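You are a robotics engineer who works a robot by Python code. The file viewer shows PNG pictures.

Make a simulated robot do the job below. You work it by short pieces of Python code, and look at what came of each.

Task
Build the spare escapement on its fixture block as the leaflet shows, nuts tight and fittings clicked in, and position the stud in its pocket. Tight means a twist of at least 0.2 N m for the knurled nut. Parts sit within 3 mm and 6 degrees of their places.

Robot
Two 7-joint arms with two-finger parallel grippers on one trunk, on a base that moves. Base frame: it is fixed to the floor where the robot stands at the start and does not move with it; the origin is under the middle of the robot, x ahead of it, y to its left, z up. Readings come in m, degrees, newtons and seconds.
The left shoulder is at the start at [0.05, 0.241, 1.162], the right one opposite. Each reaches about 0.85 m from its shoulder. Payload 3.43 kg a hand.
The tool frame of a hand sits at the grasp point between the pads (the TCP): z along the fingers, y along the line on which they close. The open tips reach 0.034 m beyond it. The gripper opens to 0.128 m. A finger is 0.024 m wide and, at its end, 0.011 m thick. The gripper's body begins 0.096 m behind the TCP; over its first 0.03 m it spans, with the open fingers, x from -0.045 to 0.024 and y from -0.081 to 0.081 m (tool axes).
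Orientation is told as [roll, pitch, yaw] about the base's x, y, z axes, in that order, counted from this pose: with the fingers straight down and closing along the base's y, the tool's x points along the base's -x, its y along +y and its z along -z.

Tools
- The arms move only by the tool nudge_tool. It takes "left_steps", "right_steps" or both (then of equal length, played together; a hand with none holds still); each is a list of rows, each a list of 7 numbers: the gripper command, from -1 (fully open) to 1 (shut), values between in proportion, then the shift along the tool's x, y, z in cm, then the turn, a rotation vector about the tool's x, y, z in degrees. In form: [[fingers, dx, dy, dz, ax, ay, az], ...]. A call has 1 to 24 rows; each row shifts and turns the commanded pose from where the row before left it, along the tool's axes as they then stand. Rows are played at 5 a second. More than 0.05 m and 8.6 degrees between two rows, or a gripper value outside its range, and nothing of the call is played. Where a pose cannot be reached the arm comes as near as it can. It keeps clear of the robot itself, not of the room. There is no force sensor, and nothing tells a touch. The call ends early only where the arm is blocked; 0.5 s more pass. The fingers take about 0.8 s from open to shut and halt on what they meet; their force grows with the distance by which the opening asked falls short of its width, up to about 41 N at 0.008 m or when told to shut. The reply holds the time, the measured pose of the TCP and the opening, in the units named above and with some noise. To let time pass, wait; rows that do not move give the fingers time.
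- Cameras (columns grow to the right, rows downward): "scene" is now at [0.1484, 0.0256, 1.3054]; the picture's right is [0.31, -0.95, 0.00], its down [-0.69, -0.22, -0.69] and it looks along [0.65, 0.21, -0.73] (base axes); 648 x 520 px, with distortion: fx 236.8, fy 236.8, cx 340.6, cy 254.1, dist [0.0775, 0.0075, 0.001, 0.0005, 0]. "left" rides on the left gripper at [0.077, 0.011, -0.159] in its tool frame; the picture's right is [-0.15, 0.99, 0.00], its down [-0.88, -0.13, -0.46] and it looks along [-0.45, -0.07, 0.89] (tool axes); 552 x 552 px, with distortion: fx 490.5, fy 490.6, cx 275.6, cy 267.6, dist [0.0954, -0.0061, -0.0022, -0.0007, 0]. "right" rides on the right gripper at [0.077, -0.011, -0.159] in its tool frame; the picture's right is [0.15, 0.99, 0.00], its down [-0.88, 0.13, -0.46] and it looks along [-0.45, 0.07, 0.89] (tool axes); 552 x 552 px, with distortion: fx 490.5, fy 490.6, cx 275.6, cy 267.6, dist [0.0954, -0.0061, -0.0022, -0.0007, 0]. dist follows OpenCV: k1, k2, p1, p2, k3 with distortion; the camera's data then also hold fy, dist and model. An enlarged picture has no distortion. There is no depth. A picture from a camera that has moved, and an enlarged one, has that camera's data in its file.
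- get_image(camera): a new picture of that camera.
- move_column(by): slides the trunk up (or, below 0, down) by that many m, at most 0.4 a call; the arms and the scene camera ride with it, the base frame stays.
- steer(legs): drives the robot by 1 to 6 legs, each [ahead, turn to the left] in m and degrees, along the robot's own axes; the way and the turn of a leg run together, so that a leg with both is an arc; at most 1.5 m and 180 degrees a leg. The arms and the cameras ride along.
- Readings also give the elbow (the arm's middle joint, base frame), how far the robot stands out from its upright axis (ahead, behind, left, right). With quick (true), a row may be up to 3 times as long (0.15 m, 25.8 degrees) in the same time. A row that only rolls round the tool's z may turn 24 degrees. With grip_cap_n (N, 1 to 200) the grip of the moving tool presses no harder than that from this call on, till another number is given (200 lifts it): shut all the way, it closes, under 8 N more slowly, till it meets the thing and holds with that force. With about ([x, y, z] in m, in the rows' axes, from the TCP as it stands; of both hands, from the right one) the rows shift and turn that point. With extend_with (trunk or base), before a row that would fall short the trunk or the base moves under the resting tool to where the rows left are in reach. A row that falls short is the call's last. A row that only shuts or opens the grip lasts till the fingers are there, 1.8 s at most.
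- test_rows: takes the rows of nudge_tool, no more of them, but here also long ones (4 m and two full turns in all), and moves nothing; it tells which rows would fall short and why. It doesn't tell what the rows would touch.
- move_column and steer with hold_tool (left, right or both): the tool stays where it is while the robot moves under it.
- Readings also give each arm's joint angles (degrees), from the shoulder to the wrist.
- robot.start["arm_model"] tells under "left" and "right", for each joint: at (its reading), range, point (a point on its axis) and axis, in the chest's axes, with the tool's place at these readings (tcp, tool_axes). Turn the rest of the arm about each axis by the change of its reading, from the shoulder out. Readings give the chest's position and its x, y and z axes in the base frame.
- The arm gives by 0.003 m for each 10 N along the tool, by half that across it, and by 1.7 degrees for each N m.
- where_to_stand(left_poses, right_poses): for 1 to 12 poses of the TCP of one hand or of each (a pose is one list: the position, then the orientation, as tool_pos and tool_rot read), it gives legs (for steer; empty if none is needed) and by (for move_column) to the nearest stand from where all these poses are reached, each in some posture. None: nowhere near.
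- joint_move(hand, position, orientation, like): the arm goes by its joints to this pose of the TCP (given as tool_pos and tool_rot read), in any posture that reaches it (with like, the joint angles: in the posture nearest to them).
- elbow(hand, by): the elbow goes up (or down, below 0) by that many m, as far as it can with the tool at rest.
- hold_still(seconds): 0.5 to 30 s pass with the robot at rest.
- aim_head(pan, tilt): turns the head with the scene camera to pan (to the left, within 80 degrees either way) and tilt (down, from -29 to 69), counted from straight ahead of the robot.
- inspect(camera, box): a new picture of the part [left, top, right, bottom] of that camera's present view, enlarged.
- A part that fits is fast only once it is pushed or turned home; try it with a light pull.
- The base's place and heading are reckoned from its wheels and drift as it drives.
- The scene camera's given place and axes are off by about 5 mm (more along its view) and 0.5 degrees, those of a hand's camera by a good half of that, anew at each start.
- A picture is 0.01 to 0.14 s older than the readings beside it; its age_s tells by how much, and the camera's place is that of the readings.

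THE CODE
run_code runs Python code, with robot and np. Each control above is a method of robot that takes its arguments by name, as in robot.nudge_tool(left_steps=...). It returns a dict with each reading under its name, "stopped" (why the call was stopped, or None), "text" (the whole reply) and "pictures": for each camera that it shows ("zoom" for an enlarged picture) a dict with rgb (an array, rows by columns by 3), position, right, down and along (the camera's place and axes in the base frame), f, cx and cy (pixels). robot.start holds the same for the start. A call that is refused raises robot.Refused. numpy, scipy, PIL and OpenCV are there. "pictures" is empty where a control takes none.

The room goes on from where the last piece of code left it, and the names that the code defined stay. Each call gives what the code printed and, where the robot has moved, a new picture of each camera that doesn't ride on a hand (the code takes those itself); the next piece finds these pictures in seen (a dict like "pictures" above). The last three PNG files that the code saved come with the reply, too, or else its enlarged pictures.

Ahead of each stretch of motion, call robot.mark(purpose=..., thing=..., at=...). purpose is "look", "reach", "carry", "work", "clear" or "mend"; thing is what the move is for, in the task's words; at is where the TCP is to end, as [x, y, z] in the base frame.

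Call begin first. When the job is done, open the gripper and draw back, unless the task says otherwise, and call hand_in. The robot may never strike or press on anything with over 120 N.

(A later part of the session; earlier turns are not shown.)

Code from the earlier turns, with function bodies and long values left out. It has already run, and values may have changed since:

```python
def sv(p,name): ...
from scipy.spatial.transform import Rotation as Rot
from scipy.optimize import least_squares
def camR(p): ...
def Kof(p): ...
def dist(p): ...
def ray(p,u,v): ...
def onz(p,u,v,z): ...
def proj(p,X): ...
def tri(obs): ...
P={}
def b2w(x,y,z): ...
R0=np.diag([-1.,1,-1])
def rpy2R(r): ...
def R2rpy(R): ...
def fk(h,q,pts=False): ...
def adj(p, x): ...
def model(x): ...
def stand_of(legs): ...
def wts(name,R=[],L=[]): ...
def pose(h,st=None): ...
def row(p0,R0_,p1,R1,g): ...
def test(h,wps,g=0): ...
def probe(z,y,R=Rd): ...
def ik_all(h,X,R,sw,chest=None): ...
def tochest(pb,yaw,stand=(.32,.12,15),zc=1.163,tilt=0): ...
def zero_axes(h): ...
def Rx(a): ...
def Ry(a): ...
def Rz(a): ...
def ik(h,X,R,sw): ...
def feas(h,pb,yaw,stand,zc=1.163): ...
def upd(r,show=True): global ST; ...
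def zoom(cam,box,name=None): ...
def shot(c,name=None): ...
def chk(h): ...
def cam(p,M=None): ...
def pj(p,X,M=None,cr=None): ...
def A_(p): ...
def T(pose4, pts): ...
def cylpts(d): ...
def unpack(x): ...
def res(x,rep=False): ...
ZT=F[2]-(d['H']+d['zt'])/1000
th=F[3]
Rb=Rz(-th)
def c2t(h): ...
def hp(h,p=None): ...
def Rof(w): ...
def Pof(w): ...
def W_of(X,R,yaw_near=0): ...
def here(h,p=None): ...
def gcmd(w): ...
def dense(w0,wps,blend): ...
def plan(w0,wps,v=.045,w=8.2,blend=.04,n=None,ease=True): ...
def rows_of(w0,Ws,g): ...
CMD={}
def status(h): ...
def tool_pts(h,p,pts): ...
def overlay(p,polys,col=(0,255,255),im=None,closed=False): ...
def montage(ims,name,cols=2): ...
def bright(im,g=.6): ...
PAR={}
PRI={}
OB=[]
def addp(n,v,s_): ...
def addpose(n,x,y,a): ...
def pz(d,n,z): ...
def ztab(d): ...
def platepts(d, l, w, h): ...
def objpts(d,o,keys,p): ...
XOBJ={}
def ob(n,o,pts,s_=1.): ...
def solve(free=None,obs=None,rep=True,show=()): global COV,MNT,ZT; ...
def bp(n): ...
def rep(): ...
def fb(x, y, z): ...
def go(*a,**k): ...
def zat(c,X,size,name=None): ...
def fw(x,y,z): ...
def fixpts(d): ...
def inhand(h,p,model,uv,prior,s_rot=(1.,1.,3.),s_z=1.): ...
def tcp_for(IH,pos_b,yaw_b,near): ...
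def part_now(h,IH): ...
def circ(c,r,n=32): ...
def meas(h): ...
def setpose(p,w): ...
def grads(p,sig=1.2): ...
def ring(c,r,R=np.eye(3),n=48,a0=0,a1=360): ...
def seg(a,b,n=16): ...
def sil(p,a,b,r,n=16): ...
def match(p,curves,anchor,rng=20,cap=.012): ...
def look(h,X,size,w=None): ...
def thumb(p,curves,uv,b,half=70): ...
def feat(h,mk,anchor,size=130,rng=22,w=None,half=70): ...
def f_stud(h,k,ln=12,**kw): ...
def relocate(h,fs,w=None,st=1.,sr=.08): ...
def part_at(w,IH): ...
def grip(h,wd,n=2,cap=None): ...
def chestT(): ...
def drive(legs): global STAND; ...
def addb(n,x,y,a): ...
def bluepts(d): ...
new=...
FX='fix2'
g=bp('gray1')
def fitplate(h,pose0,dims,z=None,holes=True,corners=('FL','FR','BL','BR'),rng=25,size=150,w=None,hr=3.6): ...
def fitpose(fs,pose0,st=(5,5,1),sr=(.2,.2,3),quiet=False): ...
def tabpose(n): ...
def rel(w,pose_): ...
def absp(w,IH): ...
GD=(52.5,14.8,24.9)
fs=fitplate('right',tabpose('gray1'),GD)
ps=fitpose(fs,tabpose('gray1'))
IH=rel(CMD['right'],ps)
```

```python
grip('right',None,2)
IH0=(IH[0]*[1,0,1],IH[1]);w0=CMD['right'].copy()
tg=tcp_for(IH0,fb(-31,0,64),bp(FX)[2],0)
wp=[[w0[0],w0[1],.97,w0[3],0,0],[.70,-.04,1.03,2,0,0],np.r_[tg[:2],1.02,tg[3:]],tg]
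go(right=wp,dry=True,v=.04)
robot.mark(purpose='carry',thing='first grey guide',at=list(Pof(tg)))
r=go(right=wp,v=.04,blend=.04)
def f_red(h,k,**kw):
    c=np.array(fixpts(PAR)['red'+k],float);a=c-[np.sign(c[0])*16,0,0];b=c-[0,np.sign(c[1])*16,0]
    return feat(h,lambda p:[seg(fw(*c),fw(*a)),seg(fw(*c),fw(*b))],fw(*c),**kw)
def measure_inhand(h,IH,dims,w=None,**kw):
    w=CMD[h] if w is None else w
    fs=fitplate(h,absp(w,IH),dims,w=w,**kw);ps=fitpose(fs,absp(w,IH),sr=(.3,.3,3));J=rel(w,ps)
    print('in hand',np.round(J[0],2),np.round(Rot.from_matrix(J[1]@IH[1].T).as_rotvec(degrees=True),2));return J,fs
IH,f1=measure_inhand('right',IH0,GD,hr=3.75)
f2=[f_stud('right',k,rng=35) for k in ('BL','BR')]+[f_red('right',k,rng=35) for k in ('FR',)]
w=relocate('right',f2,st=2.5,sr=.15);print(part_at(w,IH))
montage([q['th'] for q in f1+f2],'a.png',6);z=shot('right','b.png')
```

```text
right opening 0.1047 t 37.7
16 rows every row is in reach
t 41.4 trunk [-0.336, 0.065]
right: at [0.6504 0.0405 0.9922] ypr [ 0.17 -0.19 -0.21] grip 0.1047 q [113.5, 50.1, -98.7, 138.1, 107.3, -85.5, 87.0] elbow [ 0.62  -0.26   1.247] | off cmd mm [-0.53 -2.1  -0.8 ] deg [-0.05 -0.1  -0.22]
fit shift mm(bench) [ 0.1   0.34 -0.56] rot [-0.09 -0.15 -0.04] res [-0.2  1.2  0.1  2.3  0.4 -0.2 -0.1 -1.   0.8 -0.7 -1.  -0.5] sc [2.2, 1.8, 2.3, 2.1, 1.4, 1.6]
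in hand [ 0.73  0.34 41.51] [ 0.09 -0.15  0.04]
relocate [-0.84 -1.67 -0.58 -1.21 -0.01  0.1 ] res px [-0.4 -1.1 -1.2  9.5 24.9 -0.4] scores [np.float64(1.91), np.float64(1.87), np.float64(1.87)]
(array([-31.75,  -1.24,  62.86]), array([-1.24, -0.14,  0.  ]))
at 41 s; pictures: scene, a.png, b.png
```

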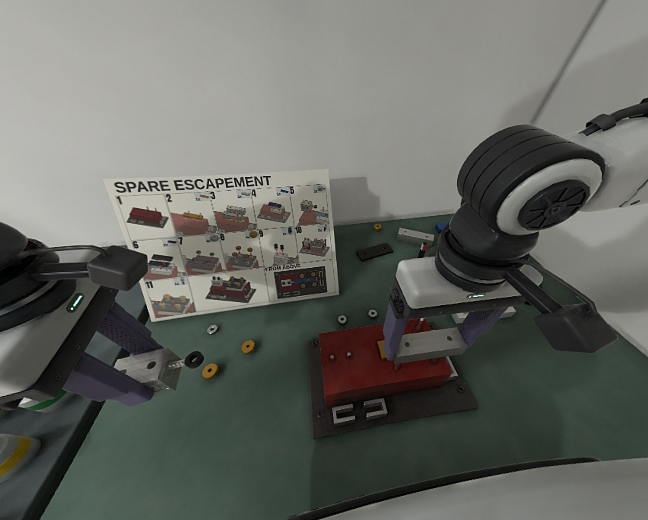

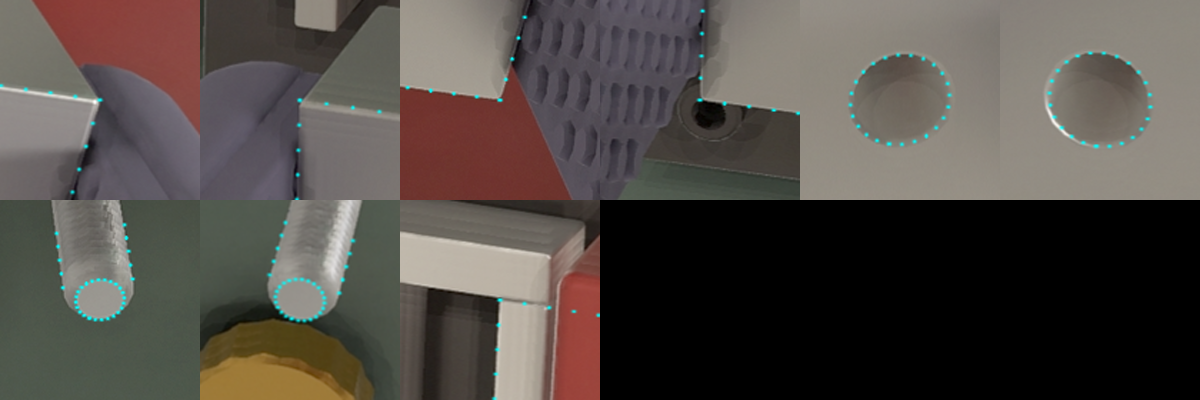

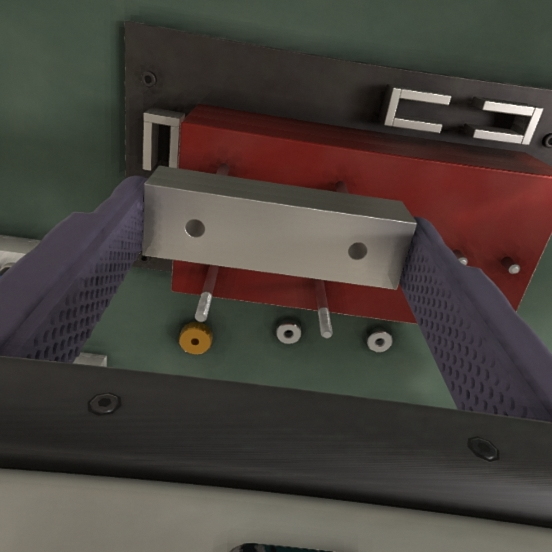

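```python
def relocate(h,fs,w=None,st=1.,sr=.1,sy=.3,quiet=False):
    w=CMD[h] if w is None else w
    def f(x):
        w2=w+x*[.001,.001,.001,1,1,1]
        return np.r_[np.concatenate([(pj(setpose(q['p'],w2),q['X'])[0]-q['uv'])/1.2 for q in fs]),x[:3]/st,x[3]/sy,x[4:]/sr]
    r=least_squares(f,np.zeros(6),loss='soft_l1');r=least_squares(f,r.x,loss='cauchy',f_scale=1.5)
    if not quiet: print('relocate',np.round(r.x,2),'res px',np.round(r.fun[:-6]*1.2,1))
    return w+r.x*[.001,.001,.001,1,1,1]
def f_pin(h,k,**kw):
    c=np.array(fixpts(PAR)[k],float);X=fw(*c)
    return feat(h,lambda p:[ring(fw(*(c-[0,0,1.2])),.003)]+sil(p,fw(*(c-[0,0,2])),fw(*(c-[0,0,8])),.003,6),X,**kw)
def f_screw(h,k,**kw):
    X=fw(*fixpts(PAR)['screw'+k]);return feat(h,lambda p:[ring(X,.0042),ring(X,.0021)],X,**kw)
w1=relocate('right',f2[:2],st=2.5)
f2=[f_stud('right',k,rng=10,w=w1) for k in ('BL','BR')]+[f_red('right',k,rng=9,w=w1) for k in ('FR','BR')]+[f_pin('right','pin1',rng=14,w=w1),f_screw('right','FR',rng=14,w=w1)]
w=relocate('right',f2,st=2.5);print(part_at(w,IH))
montage([q['th'] for q in f2],'a.png',6)
```

```text
relocate [-0.17 -2.96 -0.62  0.03 -0.   -0.01] res px [-0.  -0.1 -0.   0.1]
relocate [ 0.44 -2.94 -1.61  0.07  0.03 -0.03] res px [ 1.4  0.2 -1.2 -0.3  5.8  4.  -2.1  0.2 -0.2 -3.9  0.4 -0.1]
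(array([-30.45,  -2.63,  61.83]), array([ 0.03, -0.19, -0.13]))
at 41 s; pictures: a.png
```

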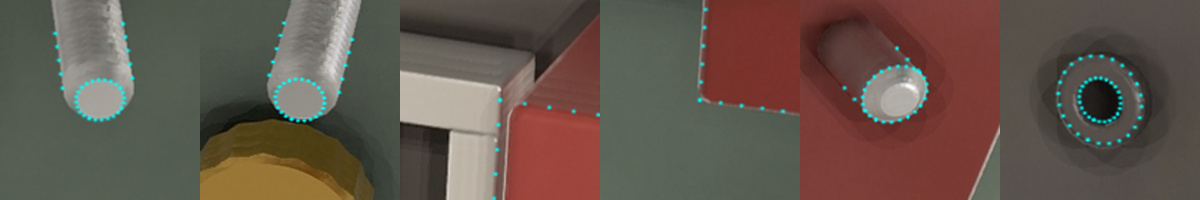

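```python
CMD['right']=w
fy=lambda: bp(FX)[2]
a=tcp_for(IH,fb(-31,0,60),fy(),0);b=tcp_for(IH,fb(-31,0,51),fy(),0)
r=go(right=[a,b],v=.003,blend=.001)
def sight(h,names,w=None,rng=22,st=1.5,name='a.png',extra=()):
    w=CMD[h] if w is None else w
    def one(k,rng,w):
        if k.startswith('stud'): return f_stud(h,k[4:],rng=rng,w=w)
        if k.startswith('red'): return f_red(h,k[3:],rng=rng,w=w)
        if k.startswith('screw'): return f_screw(h,k[5:],rng=rng,w=w)
        if k.startswith('pin'): return f_pin(h,k,rng=rng,w=w)
        return XF[k](h,rng=rng,w=w)
    first=[one(k,rng,w) for k in names[:2]];w1=relocate(h,first,w,st=st,quiet=True)
    fs=first+[one(k,9,w1) for k in names[2:]];w2=relocate(h,fs,w,st=st)
    montage([q['th'] for q in list(fs)+list(extra)],name,6);return w2
XF={}
w=sight('right',['studBL','studBR','redBR','screwFR']);print(part_at(w,IH))
z=zat('scene',fw(-31,0,55),90,'b.png')
```

```text
t 42.8 trunk [-0.336, 0.065]
right: at [0.6494 0.045  0.9834] ypr [ 0.13  0.01 -0.34] grip 0.1047 q [112.2, 48.8, -99.7, 138.6, 105.1, -84.4, 88.6] elbow [ 0.624 -0.254  1.244] | off cmd mm [-1.56  2.78  2.8 ] deg [-0.12  0.26 -0.44]
relocate [-0.39  0.45  0.43  0.26  0.1  -0.02] res px [ 1.3  0.  -0.4 -1.  -4.7  0.5  0.   0.5]
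(array([-31.31,   0.43,  51.42]), array([ 0.26, -0.1 , -0.02]))
at 43 s; pictures: scene, a.png, b.png
```

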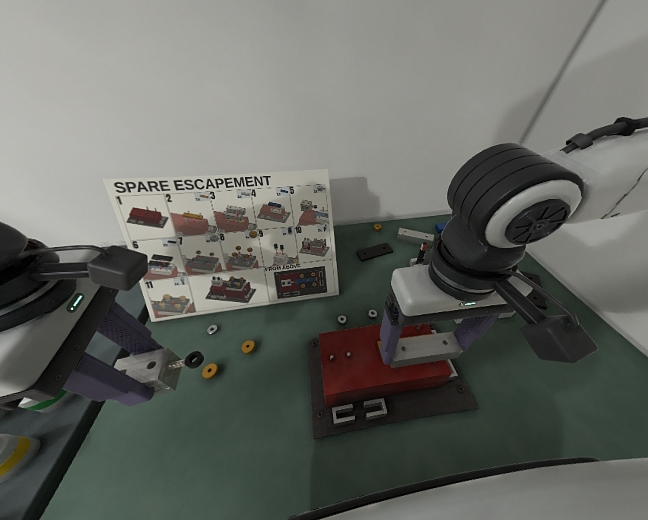

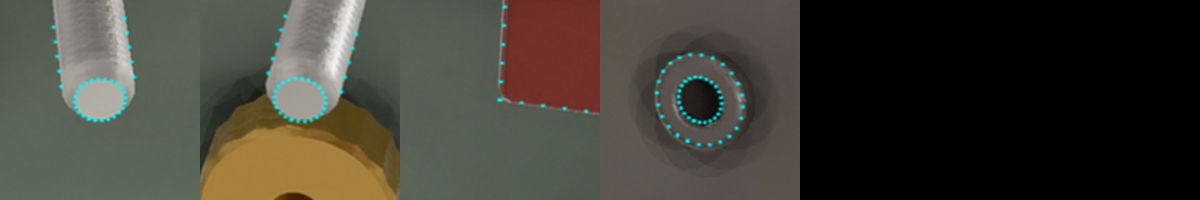

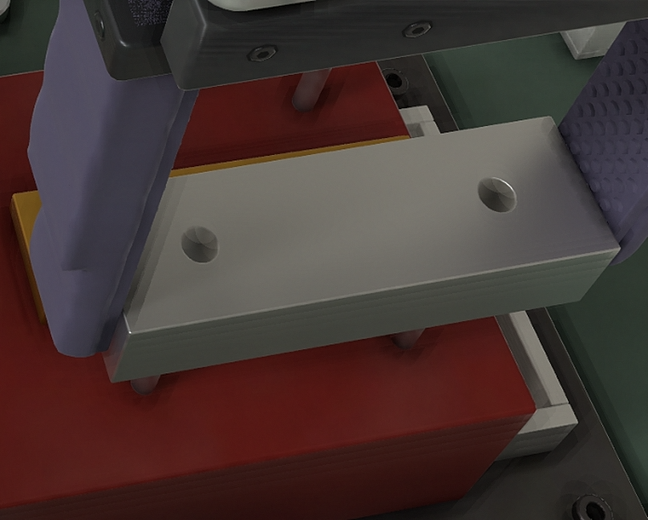

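```python
CMD['right']=w
b=tcp_for(IH,fb(-31.1,0,-.5),fy(),0)
r=go(right=[b],v=.009)
IH2,f1=measure_inhand('right',IH,GD,hr=3.75,holes=False,rng=12)
w=sight('right',['studBL','studBR','studFL','studFR'],extra=f1);print(part_at(w,IH2))
z=shot('right','b.png')
```

```text
t 44.7 trunk [-0.336, 0.065]
right: at [0.6506 0.0442 0.93  ] ypr [ 0.15 -0.51 -0.11] grip 0.1047 q [105.8, 48.5, -106.1, 139.4, 94.3, -79.5, 89.9] elbow [ 0.633 -0.25   1.221] | off cmd mm [-0.3   2.    0.94] deg [-0.1  -0.26 -0.22]
fit shift mm(bench) [0.01 0.12 0.94] rot [ 0.03 -0.05  0.01] res [-0.5  0.3  1.1  1.8  0.9 -0.5 -3.3 -1.5] sc [2.0, 1.8, 1.6, 1.7]
in hand [ 0.73  0.46 40.58] [-0.03 -0.05 -0.01]
relocate [-2.33 -1.71 -0.26 -0.3  -0.    0.01] res px [ 0.1 -0.5  0.2  6.7 -0.1  1.1 -0.2 -2.5]
(array([-33.43,  -1.57,   0.18]), array([-0.29, -0.05,  0.05]))
at 45 s; pictures: scene, a.png, b.png
```

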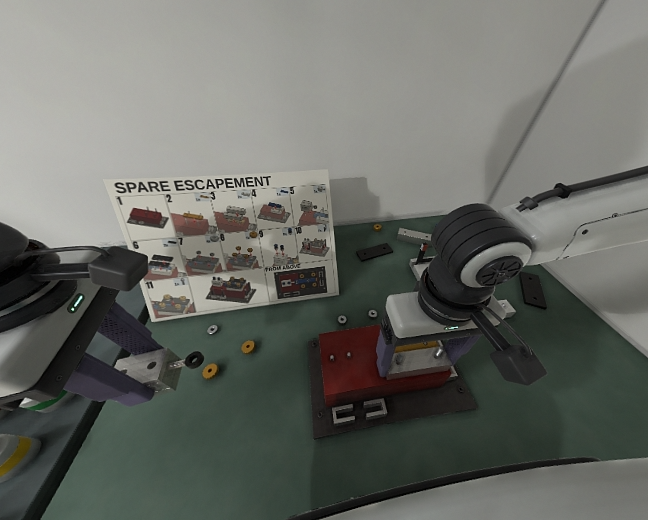

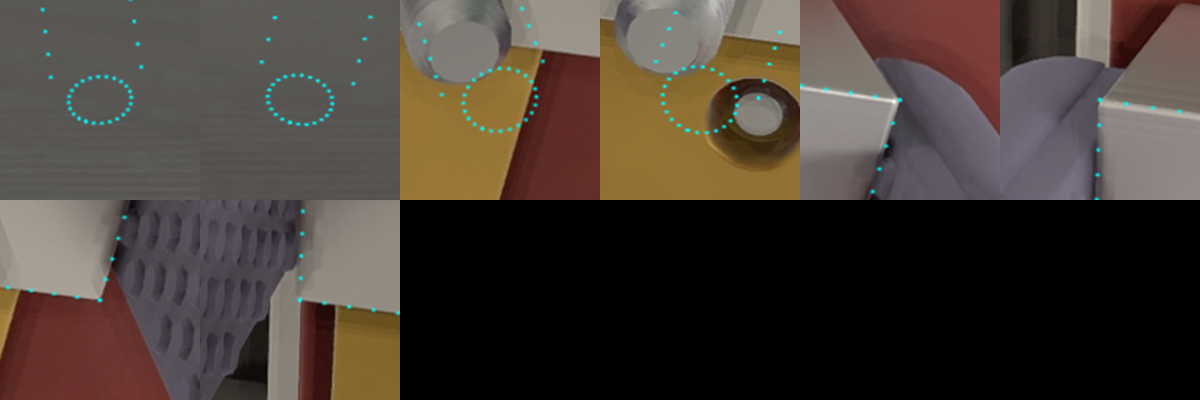

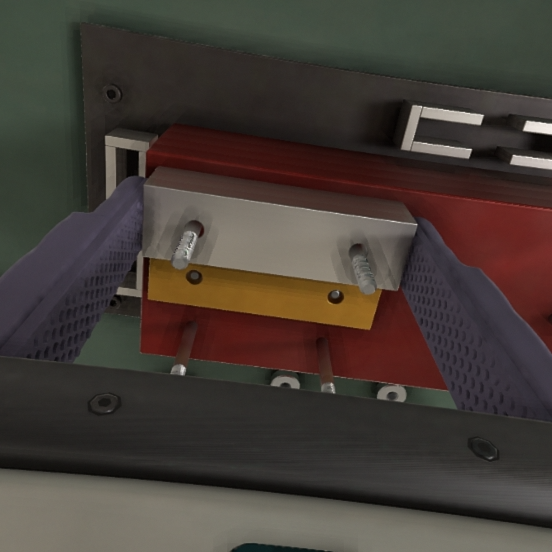

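```python
w=sight('right',['studFL','studFR','redBR','screwFR']);print(part_at(w,IH2),part_at(w,IH))
z=zat('scene',fw(-31,0,15),90,'b.png')
```

```text
relocate [ 0.16  0.71  0.52 -0.13 -0.    0.07] res px [ 0.6 -0.4 -0.7  0.6 -0.4 -0.6  0.7  0.3]
(array([-30.93,   0.89,   0.96]), array([-0.12, -0.04,  0.1 ])) (array([-30.94,   0.77,   0.02]), array([-0.13,  0.  ,  0.07]))
at 45 s; pictures: a.png, b.png
```

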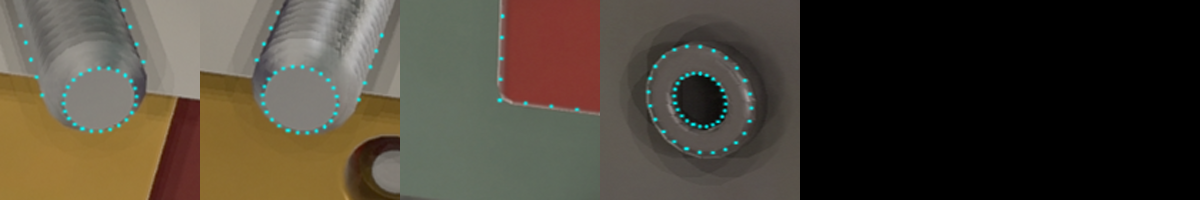

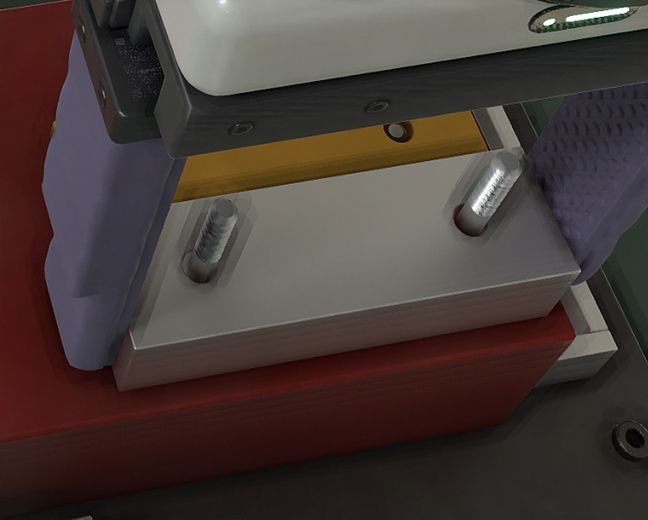

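```python
def from_tip(tip,yaw,tilt=0,roll=0):
    w=np.r_[tip,yaw,tilt,roll].astype(float);w[:3]-=.034*(Rb@Rof(w)[:,2]);return w
w0=CMD['right'].copy()
robot.mark(purpose='clear',thing='first grey guide',at=list(Pof([w0[0],w0[1],1.0])))
grip('right',.128,1)
g=bp('gray2');hv=from_tip([g[0],g[1],ZT+.06],g[2],11)
wp=[[w0[0],w0[1],1.02,0,0,0],[.97,-.11,1.0,-26,10,0],hv]
go(right=wp+[from_tip([g[0],g[1],ZT+.008],g[2],11)],dry=True,v=.04)
robot.mark(purpose='reach',thing='second grey guide',at=list(Pof(hv)))
r=go(right=wp,v=.04,blend=.04)
fs=fitplate('right',tabpose('gray2'),GD,rng=35,hr=3.75);ps=fitpose(fs,tabpose('gray2'),st=(5,5,2));montage([q['th'] for q in fs],'a.png',6)
z=shot('right','b.png')
```

```text
right opening 0.1281 t 45.5
16 rows every row is in reach
t 49.0 trunk [-0.336, 0.065]
right: at [ 1.0268 -0.1218  0.9142] ypr [-30.    10.89  -0.24] grip 0.1281 q [92.9, 29.5, -103.7, 46.3, 92.1, -75.8, 48.3] elbow [ 0.698 -0.165  1.179] | off cmd mm [-2.62  0.66  1.08] deg [-0.17 -0.11 -0.24]
fit shift mm(bench) [ 2.33 -1.1  -0.42] rot [-0.07 -0.06  0.19] res [-0.1  1.  -0.   0.9  0.7 -1.1  0.  -1.2  0.2  0.2 -0.7 -0.2] sc [2.7, 2.7, 2.6, 2.8, 1.9, 1.8]
at 49 s; pictures: scene, a.png, b.png
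```

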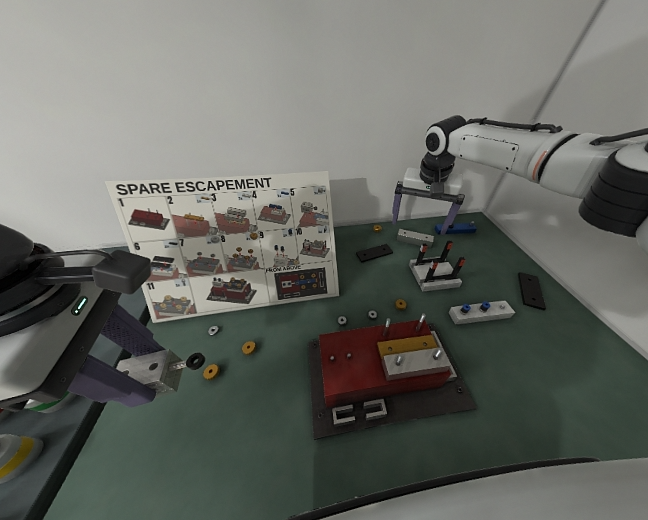

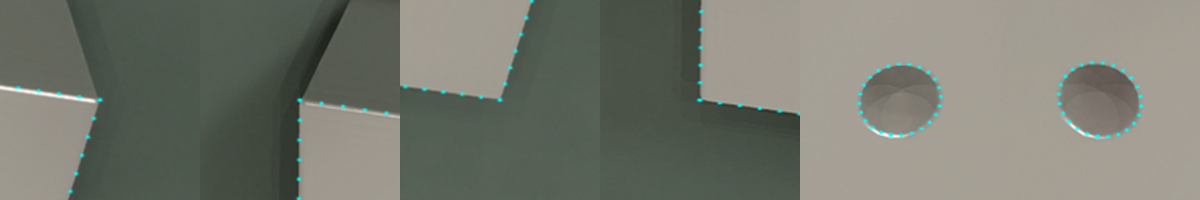

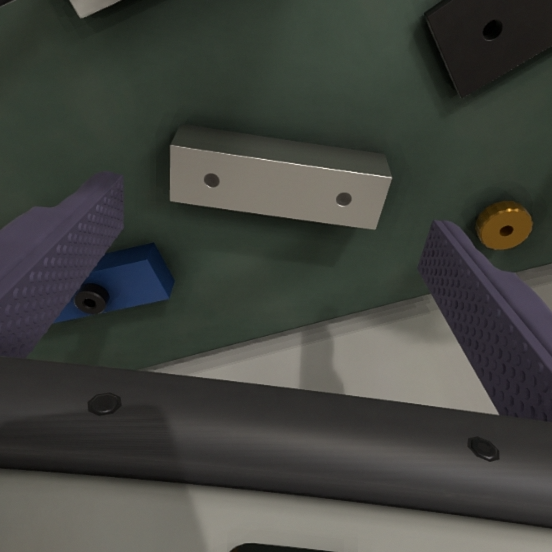

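```python
p=setpose(z,CMD['right']);print('nutB',Rb@onz(A_(p),506,230,ZT+.011),'black2 hole',Rb@onz(A_(p),493,29,ZT+.006), 'back edge',Rb@onz(A_(p),300,329,ZT))
def bpose(ps): return np.r_[Rb@ps[0],np.degrees(np.arctan2(ps[1][1,0],ps[1][0,0])-th)]
g=bpose(ps);tg=from_tip([g[0],g[1],g[2]+.008],g[3],11)
r=go(right=[tg],v=.018)
IH0=rel(CMD['right'],ps)
grip('right',None,2)
IH,f1=measure_inhand('right',IH0,GD,hr=3.75)
montage([q['th'] for q in f1],'a.png',6)
```

```text
nutB [ 1.1099 -0.0254  0.8307] black2 hole [ 1.009  -0.0201  0.8257] back edge [ 1.1536 -0.1573  0.8197]
t 50.0 trunk [-0.334, 0.067]
right: at [ 1.029  -0.121   0.8607] ypr [-29.91  11.01  -0.04] grip 0.1281 q [87.4, 27.6, -102.9, 42.4, 90.8, -71.3, 47.3] elbow [ 0.701 -0.155  1.148] | off cmd mm [-2.7   2.65  0.05] deg [-0.28  0.01 -0.04]
right opening 0.1042 t 51.2
fit shift mm(bench) [0.11 0.4  0.61] rot [-0.11 -0.21  0.13] res [ 0.   0.9  0.3  0.7  0.3 -0.8 -0.1 -0.6 -0.1 -0.2 -0.4 -0.1] sc [2.1, 1.8, 2.5, 2.4, 1.9, 1.8]
in hand [ 1.51  0.4  41.24] [-0.03 -0.24 -0.12]
at 51 s; pictures: scene, a.png
```

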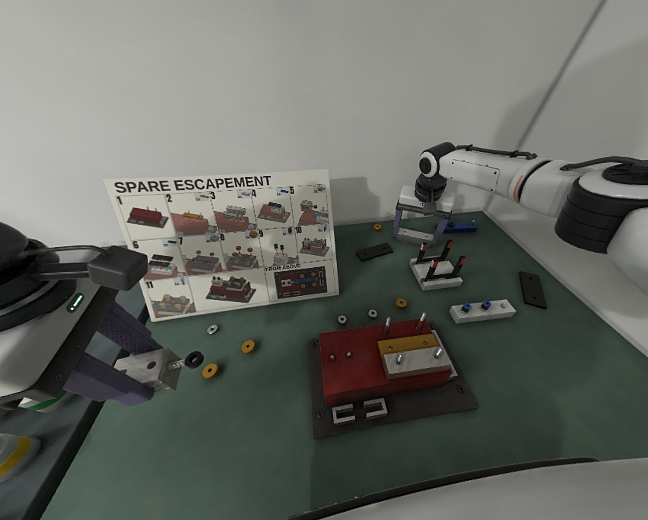

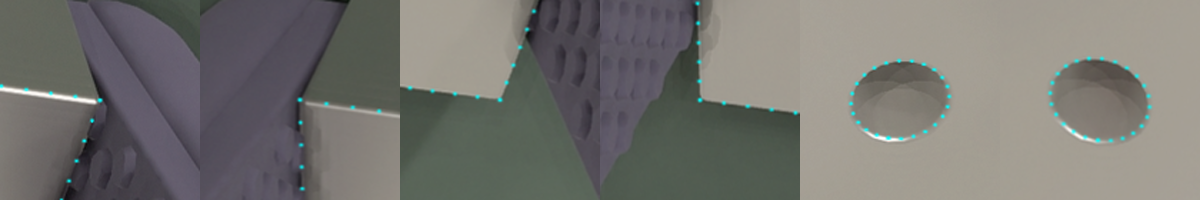

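```python
w0=CMD['right'].copy()
tg=tcp_for(IH,fb(31,0,64),fy(),0)
wp=[[w0[0]-.015,w0[1]+.005,.99,w0[3],11,0],[.78,.0,1.025,-4,11,0],np.r_[tg[:2],1.02,tg[3:]],tg]
go(right=wp,dry=True,v=.04)
robot.mark(purpose='carry',thing='second grey guide',at=list(Pof(tg)))
r=go(right=wp,v=.04,blend=.04)
IH,f1=measure_inhand('right',IH,GD,hr=3.75,rng=10)
w=sight('right',['studFL','studFR','screwFR','pin2'],rng=45,st=3,extra=f1);print(part_at(w,IH))
z=shot('right','b.png')
```

```text
14 rows every row is in reach
t 54.6 trunk [-0.334, 0.067]
right: at [0.7063 0.0461 0.9942] ypr [-0.51 10.7   0.21] grip 0.1042 q [112.0, 48.9, -97.7, 135.7, 95.9, -85.4, 87.5] elbow [ 0.625 -0.25   1.24 ] | off cmd mm [0.45 3.73 1.35] deg [-0.55  0.02  0.19]
fit shift mm(bench) [ 0.41  0.05 -0.28] rot [-0.1  -0.48 -0.11] res [ 1.6  1.4 -2.   1.  -0.8 -0.1  0.8 -0.  -0.3 -1.   0.4 -1.2] sc [1.5, 1.6, 2.4, 2.0, 1.7, 1.6]
in hand [ 1.16  0.45 41.59] [ 0.11 -0.48  0.09]
relocate [ 0.91  2.84 -1.01 -0.27  0.09  0.2 ] res px [ 0.2  0.7 -6.5 -2.6  0.4  0.5  0.  -0. ]
(array([32.4 ,  3.  , 62.72]), array([-0.34, -0.57,  0.1 ]))
at 55 s; pictures: scene, a.png, b.png
```

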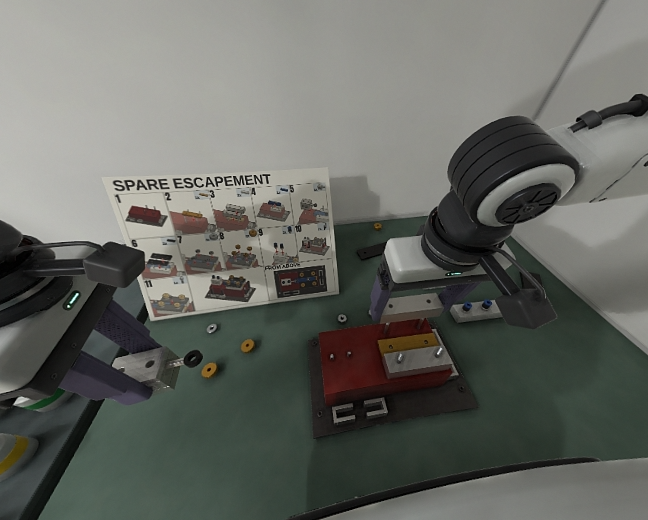

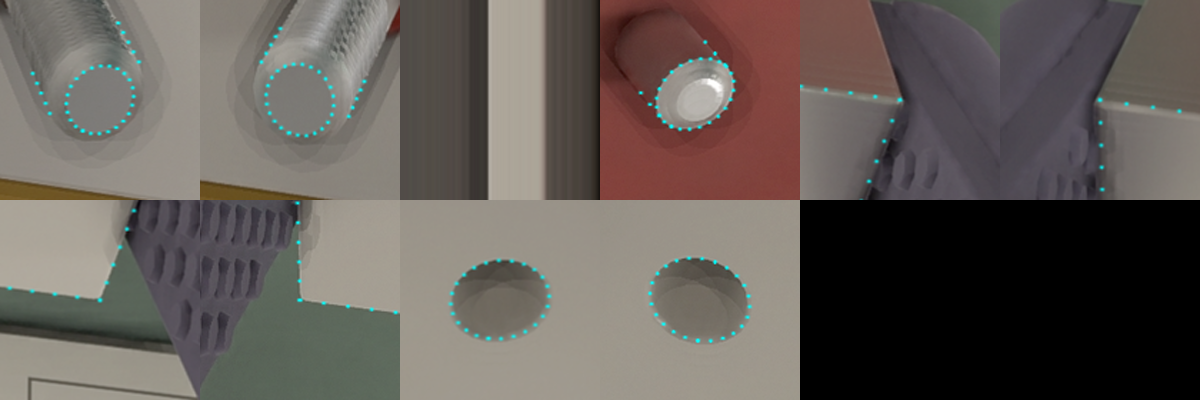

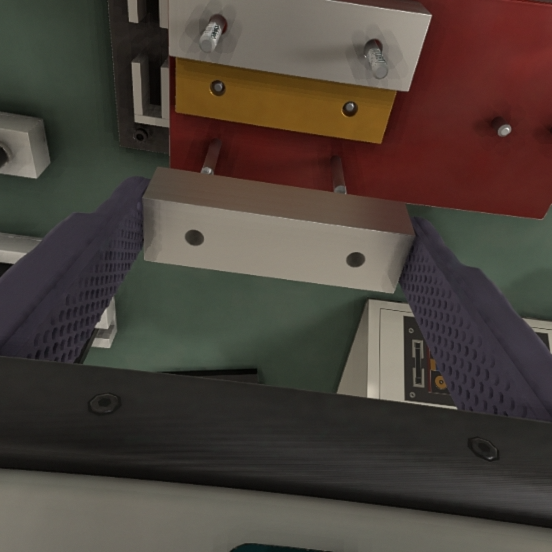

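```python
def measure_inhand(h,IH,dims,w=None,**kw):
    w=CMD[h] if w is None else w
    fs=fitplate(h,absp(w,IH),dims,w=w,**kw);ps=fitpose(fs,absp(w,IH),sr=(.12,.12,3),st=(5,5,.6));J=rel(w,ps)
    print('in hand',np.round(J[0],2),np.round(Rot.from_matrix(J[1]@IH[1].T).as_rotvec(degrees=True),2));return J,fs
IH,f1=measure_inhand('right',IH0,GD,hr=3.75,rng=14)
w=sight('right',['studFL','studFR','screwBR','pin2','redBL'],rng=45,st=3);print(part_at(w,IH))
```

```text
fit shift mm(bench) [0.08 0.46 0.29] rot [-0.01 -0.07  0.06] res [ 1.4  2.7 -2.4  2.  -0.7 -0.6  1.2 -0.7 -0.4 -0.8  0.4 -0.7] sc [1.5, 1.6, 2.4, 2.0, 1.8, 1.6]
in hand [ 1.39  0.46 41.58] [-0.   -0.07 -0.06]
relocate [ 0.64  2.38  0.06 -0.34 -0.04  0.26] res px [ 1.   1.  -0.9 -0.4  0.9 -0.3 -2.1 -1.   0.4  4.7]
(array([31.8 ,  2.6 , 63.74]), array([-0.36,  0.2 ,  0.24]))
at 55 s; pictures: a.png
```

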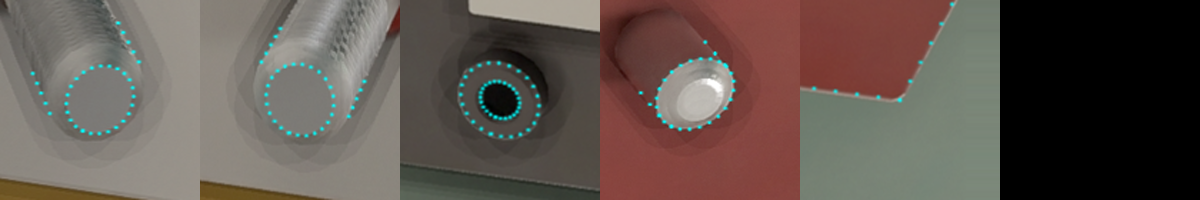

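```python
CMD['right']=w
a=tcp_for(IH,fb(31,0,60),fy(),0);b=tcp_for(IH,fb(31,0,51),fy(),0)
r=go(right=[a,b],v=.003,blend=.001)
IH2,f1=measure_inhand('right',IH,GD,hr=3.75,rng=14,corners=('BL','BR'))
w=sight('right',['studFL','studFR','screwBR','pin2'],extra=f1);print(part_at(w,IH2))
z=zat('scene',fw(31,0,55),90,'b.png')
```

```text
t 56.0 trunk [-0.334, 0.067]
right: at [0.7046 0.0432 0.9825] ypr [ 0.02 10.82 -0.11] grip 0.1042 q [110.5, 49.5, -98.9, 136.7, 93.3, -84.7, 87.4] elbow [ 0.623 -0.255  1.232] | off cmd mm [-1.    0.89  2.31] deg [-0.08 -0.03 -0.15]
fit shift mm(bench) [-0.09 -0.02  0.27] rot [-0.   -0.    0.03] res [-0.2  0.   0.3  0.1  0.  -0.  -0.1 -0.1] sc [2.4, 2.0, 1.7, 1.6]
in hand [ 1.42  0.44 41.3 ] [-0.01 -0.   -0.03]
relocate [ 0.12 -0.74  0.25  0.13 -0.11 -0.07] res px [ 2.8  1.4 -0.6 -0.1  0.1 -0.2 -0.5 -1.3]
(array([30.96, -0.8 , 51.51]), array([ 0.15,  0.11, -0.07]))
at 56 s; pictures: scene, a.png, b.png
```

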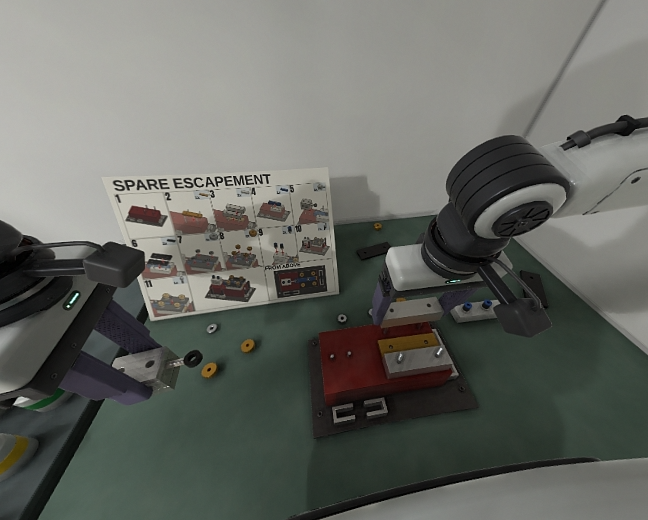

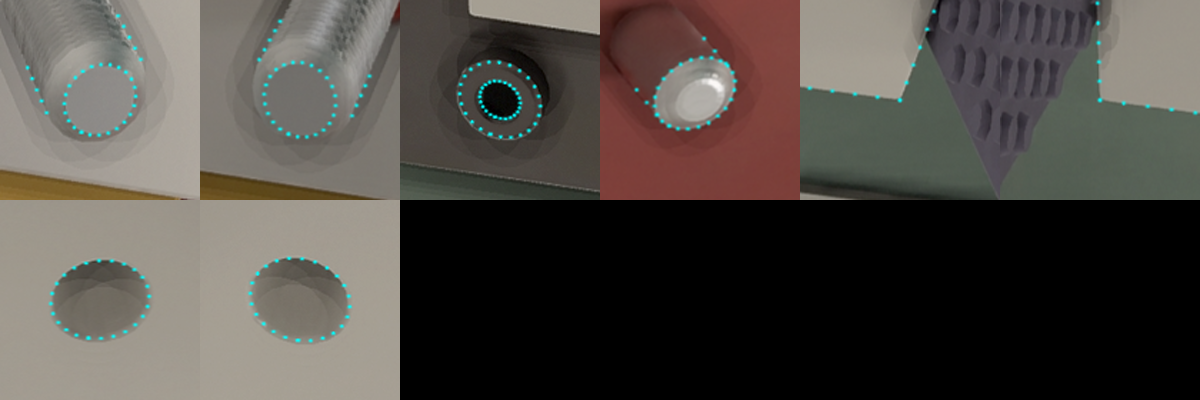

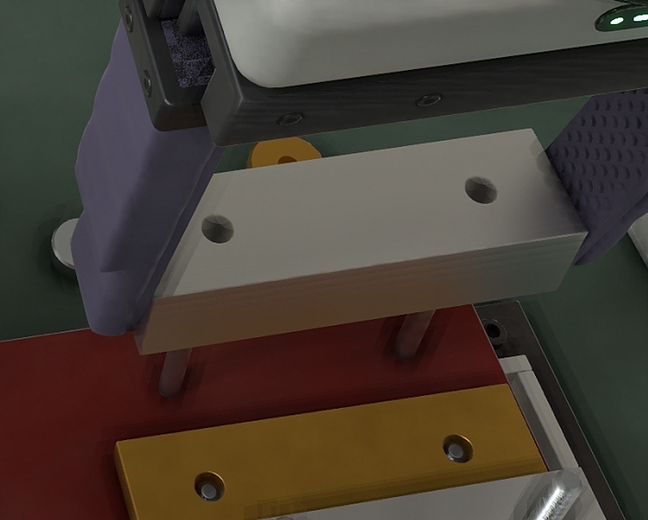

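```python
CMD['right']=w;IH=IH2
b=tcp_for(IH,fb(31.4,0,-.5),fy(),0)
r=go(right=[b],v=.009)
IH2,f1=measure_inhand('right',IH,GD,hr=3.75,holes=False,rng=12)
w=sight('right',['studBL','studBR','studFL','studFR'],extra=f1);print(part_at(w,IH2))
z=shot('right','b.png')
```

```text
t 58.2 trunk [-0.334, 0.067]
right: at [0.7055 0.0441 0.9306] ypr [ 0.12 10.94 -0.21] grip 0.1042 q [105.0, 48.5, -105.0, 137.7, 83.0, -80.4, 90.4] elbow [ 0.632 -0.252  1.212] | off cmd mm [-0.61  1.74  2.2 ] deg [ 0.06  0.1  -0.26]
fit shift mm(bench) [-0.03  0.01 -0.12] rot [-0.01 -0.08 -0.02] res [ 1.5  1.4 -2.5  1.  -0.7 -1.4  1.  -1.3] sc [1.5, 1.7, 2.3, 2.2]
in hand [ 1.47  0.45 41.41] [ 0.01 -0.08  0.02]
relocate [-0.09  0.14  1.17  0.1   0.01 -0.02] res px [ 0.4 -0.2 -0.7  0.2 -0.1 -0.1  0.3  0.1]
(array([31.29,  0.15,  0.54]), array([ 0.07, -0.09, -0.03]))
at 58 s; pictures: scene, a.png, b.png
```

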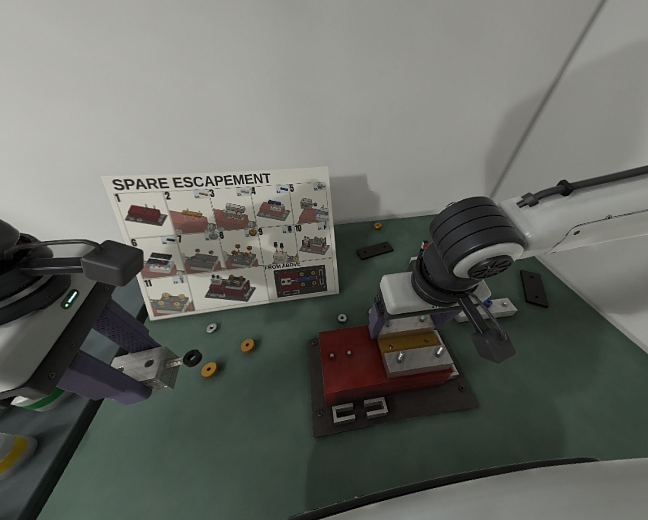

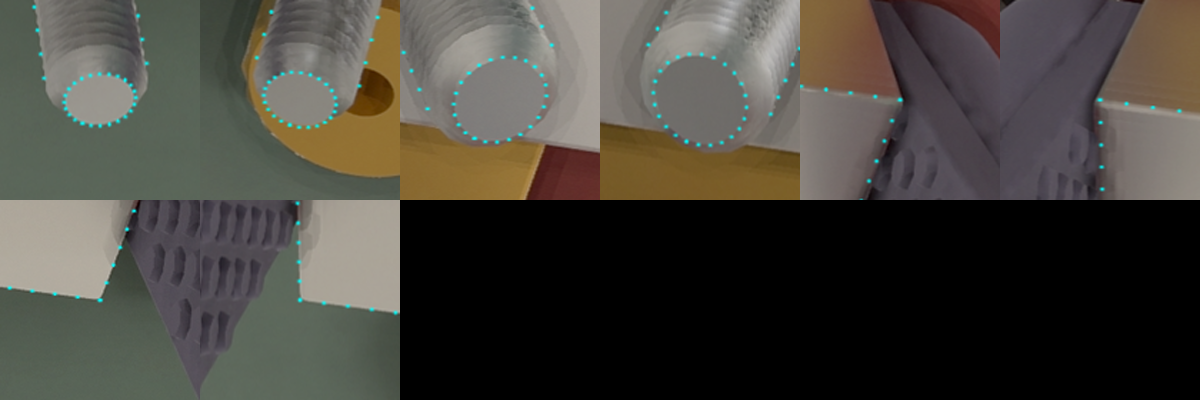

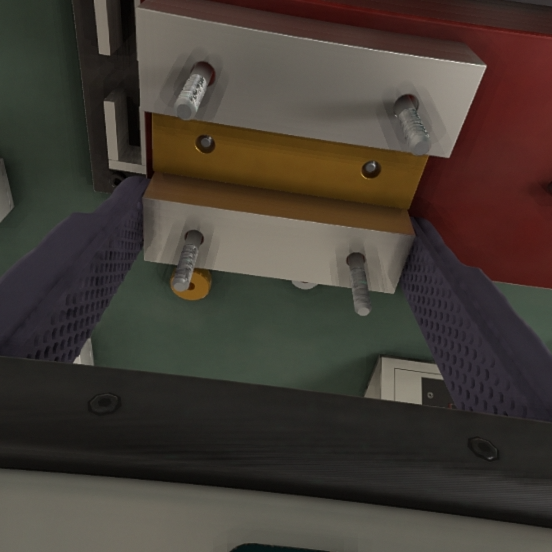

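```python
CMD['right'][:2]=w[:2];CMD['right'][3:]=w[3:]
g=bp('blue');g[:2]+=[.002,-.001];yw=g[2]-180
def blue_grasp(g,zt_,t,dz=0):
    u=Rz(np.radians(g[2]-180))@[1,0,0];tt=np.radians(t)
    return from_tip(np.r_[g[:2],zt_+.007+dz]+u*(-.008+.012*np.cos(tt))+[0,0,.012*np.sin(tt)],g[2]-180,t)
w0=CMD['right'].copy()
for t in (20,23,26,29):
    wp=[[w0[0],w0[1],1.02,0,11,0],[.97,-.24,.99,yw,t,0],blue_grasp(g,ZT,t,.04),blue_grasp(g,ZT,t)]
    print(t);go(right=wp,dry=True,v=.04)
```

```text
20
17 rows every row is in reach
23
17 rows every row is in reach
26
17 rows every row is in reach
29
17 rows every row is in reach
at 58 s; pictures: scene
```

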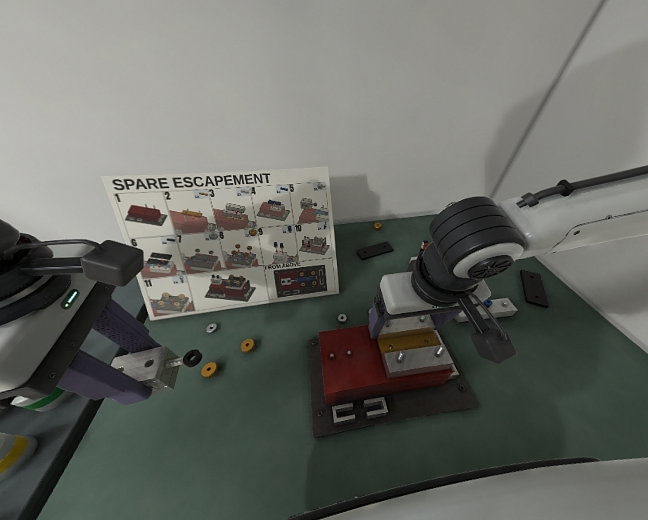

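```python
robot.mark(purpose='clear',thing='second grey guide',at=list(Pof([w0[0],w0[1],1.0])))
grip('right',.128,1)
hv=blue_grasp(g,ZT,24,.035)
wp=[[w0[0],w0[1],1.02,0,11,0],[.99,-.25,.985,yw,23,0],hv]
robot.mark(purpose='reach',thing='blue slide',at=list(Pof(hv)))
r=go(right=wp,v=.04,blend=.04)
UD=(PAR['ul'],PAR['uw'],PAR['uh'])
def blue_feats(h,ps,rng=25,w=None,corners=('FL','FR','BL','BR')):
    fs=fitplate(h,ps,UD,holes=False,rng=rng,w=w,corners=corners);X0,R=ps
    m=np.array(bluepts(PAR)['boss'],float);X=X0+R@m/1000
    q=feat(h,lambda p:[ring(X,.0085,R),ring(X,.0035,R)],X,150,rng,w,half=110);q['m']=m;fs.append(q)
    m=np.array(bluepts(PAR)['pin'],float);X=X0+R@m/1000
    q=feat(h,lambda p:[ring(X,.0023,R)]+sil(p,X-R[:,2]*.003,X-R[:,2]*.012,.0035,8),X,150,rng,w);q['m']=m;fs.append(q)
    return fs
fs=blue_feats('right',tabpose('blue'),35);ps=fitpose(fs,tabpose('blue'),st=(5,5,2));montage([q['th'] for q in fs],'a.png',6)
z=shot('right','b.png')
```

```text
right opening 0.1282 t 58.9
t 62.8 trunk [-0.334, 0.067]
right: at [ 1.0548 -0.275   0.8958] ypr [-5.27 24.   -0.2 ] grip 0.1282 q [87.9, 41.8, -98.8, 36.6, 96.7, -58.7, 1.0] elbow [ 0.663 -0.223  1.151] | off cmd mm [-0.27  0.18 -1.81] deg [-0.08  0.   -0.2 ]
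fit shift mm(bench) [-0.21  0.66  1.58] rot [-0.16  0.05 -0.25] res [  0.9  24.    1.   -6.9   0.3  -0.6  -0.9   1.1   0.2   1.3  -3.3 -12.6] sc [1.3, 1.6, 1.9, 2.0, 1.3, 0.9]
at 63 s; pictures: scene, a.png, b.png
```

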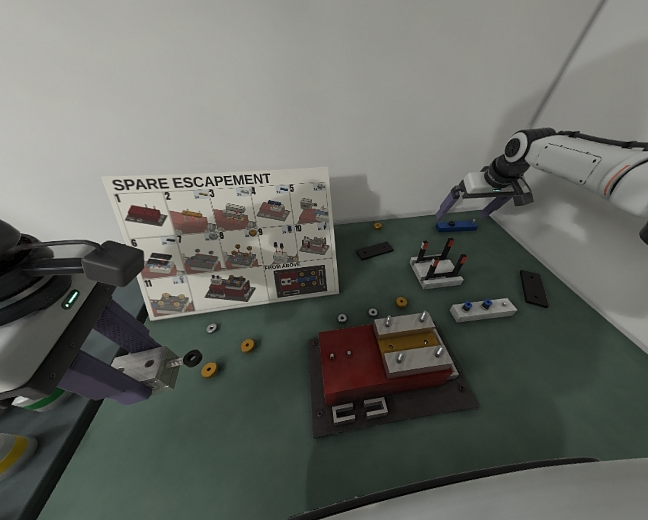

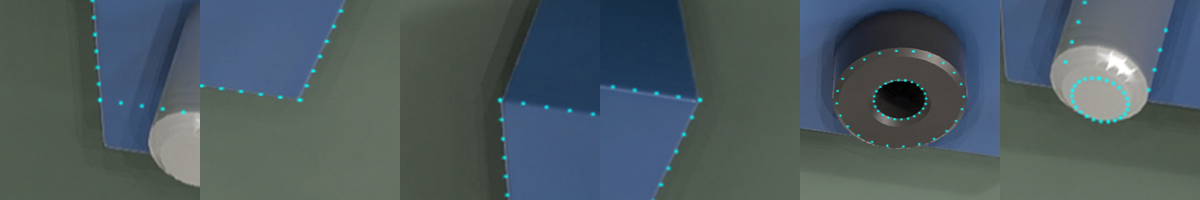

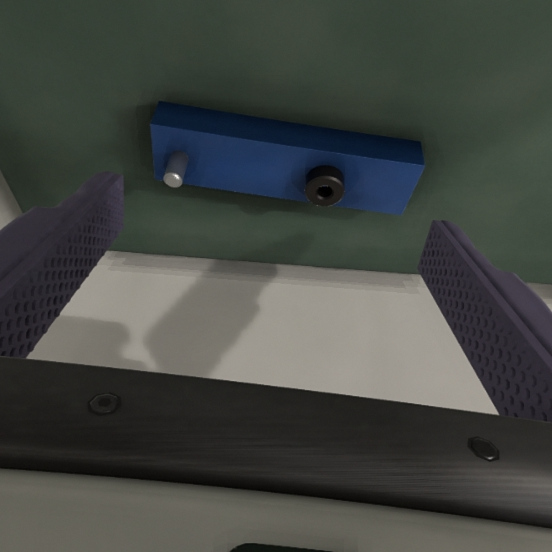

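```python
P['r12a']=setpose(zoom('right',[135,75,275,215]),CMD['right']);P['r12b']=setpose(zoom('right',[295,110,435,250]),CMD['right'])
montage([bright(P[k]['rgb'],.7) for k in ('r12a','r12b')],'a.png')
```

```text
at 63 s; pictures: a.png
```

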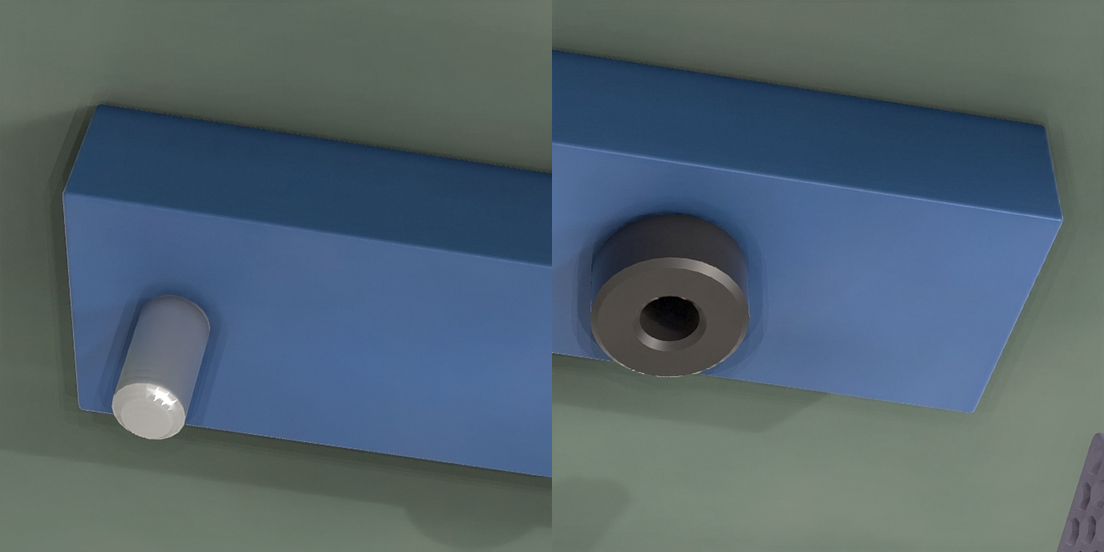

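```python
addb('blue2',g[0],g[1],g[2]);addp('dz2',0,.0012)
XOBJ['blue2']=lambda d,keys:T(pz(d,'blue2',ztab(d)+d['dz2']),[bluepts(d)[k] for k in keys])
ob('r12a','blue2',dict(BL=(63,192),BL0=(99,104),FL=(79,409),pin=(149,417)),1.2);ob('r12b','blue2',dict(BR=(511,219),BR0=(493,126),FR=(422,413),boss=(118,321)),1.2)
new=[n for n in PAR if n[:-1] in('blue','blue2') or n in('ul','uw','uh','upy','uph','uby','ubh','dz2')]
solve(free=new,obs=[o for o in OB if o[1].startswith('blue')],show=('r12a','r12b','r10b'))
print({k:round(PAR[k],1) for k in new if PRI[k][1]>.35},bp('blue2'),PAR['dz2'])
UD=(PAR['ul'],PAR['uw'],PAR['uh'])
g=bp('blue2');ps=(np.array([PAR['blue2x'],PAR['blue2y'],ZT+PAR['dz2']]),Rz(PAR['blue2a']))
tg=blue_grasp(g,ZT+PAR['dz2'],24)
r=go(right=[tg],v=.012)
def blue_feats(h,ps,rng=15,w=None,corners=('FL','FR','BL','BR'),extra=True):
    fs=fitplate(h,ps,UD,holes=False,rng=rng,w=w,corners=corners);X0,R=ps
    m=np.array(bluepts(PAR)['boss'],float);X=X0+R@m/1000
    q=feat(h,lambda p:[ring(X,.008,R),ring(X,.0043,R),ring(X-R[:,2]*.001,.009,R)],X,150,rng,w,half=110);q['m']=m;fs.append(q)
    m=np.array(bluepts(PAR)['pin'],float);X=X0+R@m/1000
    q=feat(h,lambda p:[ring(X,.0029,R),ring(X-R[:,2]*.0013,.004,R)]+sil(p,X-R[:,2]*.002,X-R[:,2]*.012,.004,8),X,150,rng,w);q['m']=m;fs.append(q)
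    return fs
fs=blue_feats('right',ps,20);ps2=fitpose(fs,ps,st=(5,5,1));montage([q['th'] for q in fs],'a.png',6);IH0=rel(CMD['right'],ps2);print(IH0[0])
z=shot('right','b.png')
```

```text
r10b blue rms 1.39 {'BL': [-1.0, -2.9], 'FL': [0.7, 3.6]}
s10b blue rms 2.41 {'boss': [3.1, -0.6], 'BR': [2.0, 6.5]}
r12a blue2 rms 0.84 {}
r12b blue2 rms 0.42 {}
{'ul': 59.8, 'uw': 15.3, 'uh': 16.9, 'upy': 47.9, 'uph': 33.2, 'uby': -18.5, 'ubh': 25.7} [  1.0644  -0.2744 174.8254] 0.0011619318595553522
t 63.7 trunk [-0.334, 0.067]
right: at [ 1.0518 -0.2748  0.864 ] ypr [-5.31 24.03 -0.16] grip 0.1282 q [84.1, 41.3, -97.9, 35.9, 96.5, -55.6, 0.8] elbow [ 0.667 -0.221  1.131] | off cmd mm [-1.76 -1.42  0.19] deg [-0.14  0.03 -0.16]
fit shift mm(bench) [ 0.06  0.4  -1.39] rot [-0.04  0.06 -0.01] res [-0.6  0.5  0.7  0.5 -0.4  1.1 -0.2  0.8 -0.  -3.4  0.7 -3.1] sc [1.1, 1.4, 1.5, 1.8, 1.2, 1.6]
[ 8.0847  0.4009 44.9262]
at 64 s; pictures: scene, a.png, b.png
```

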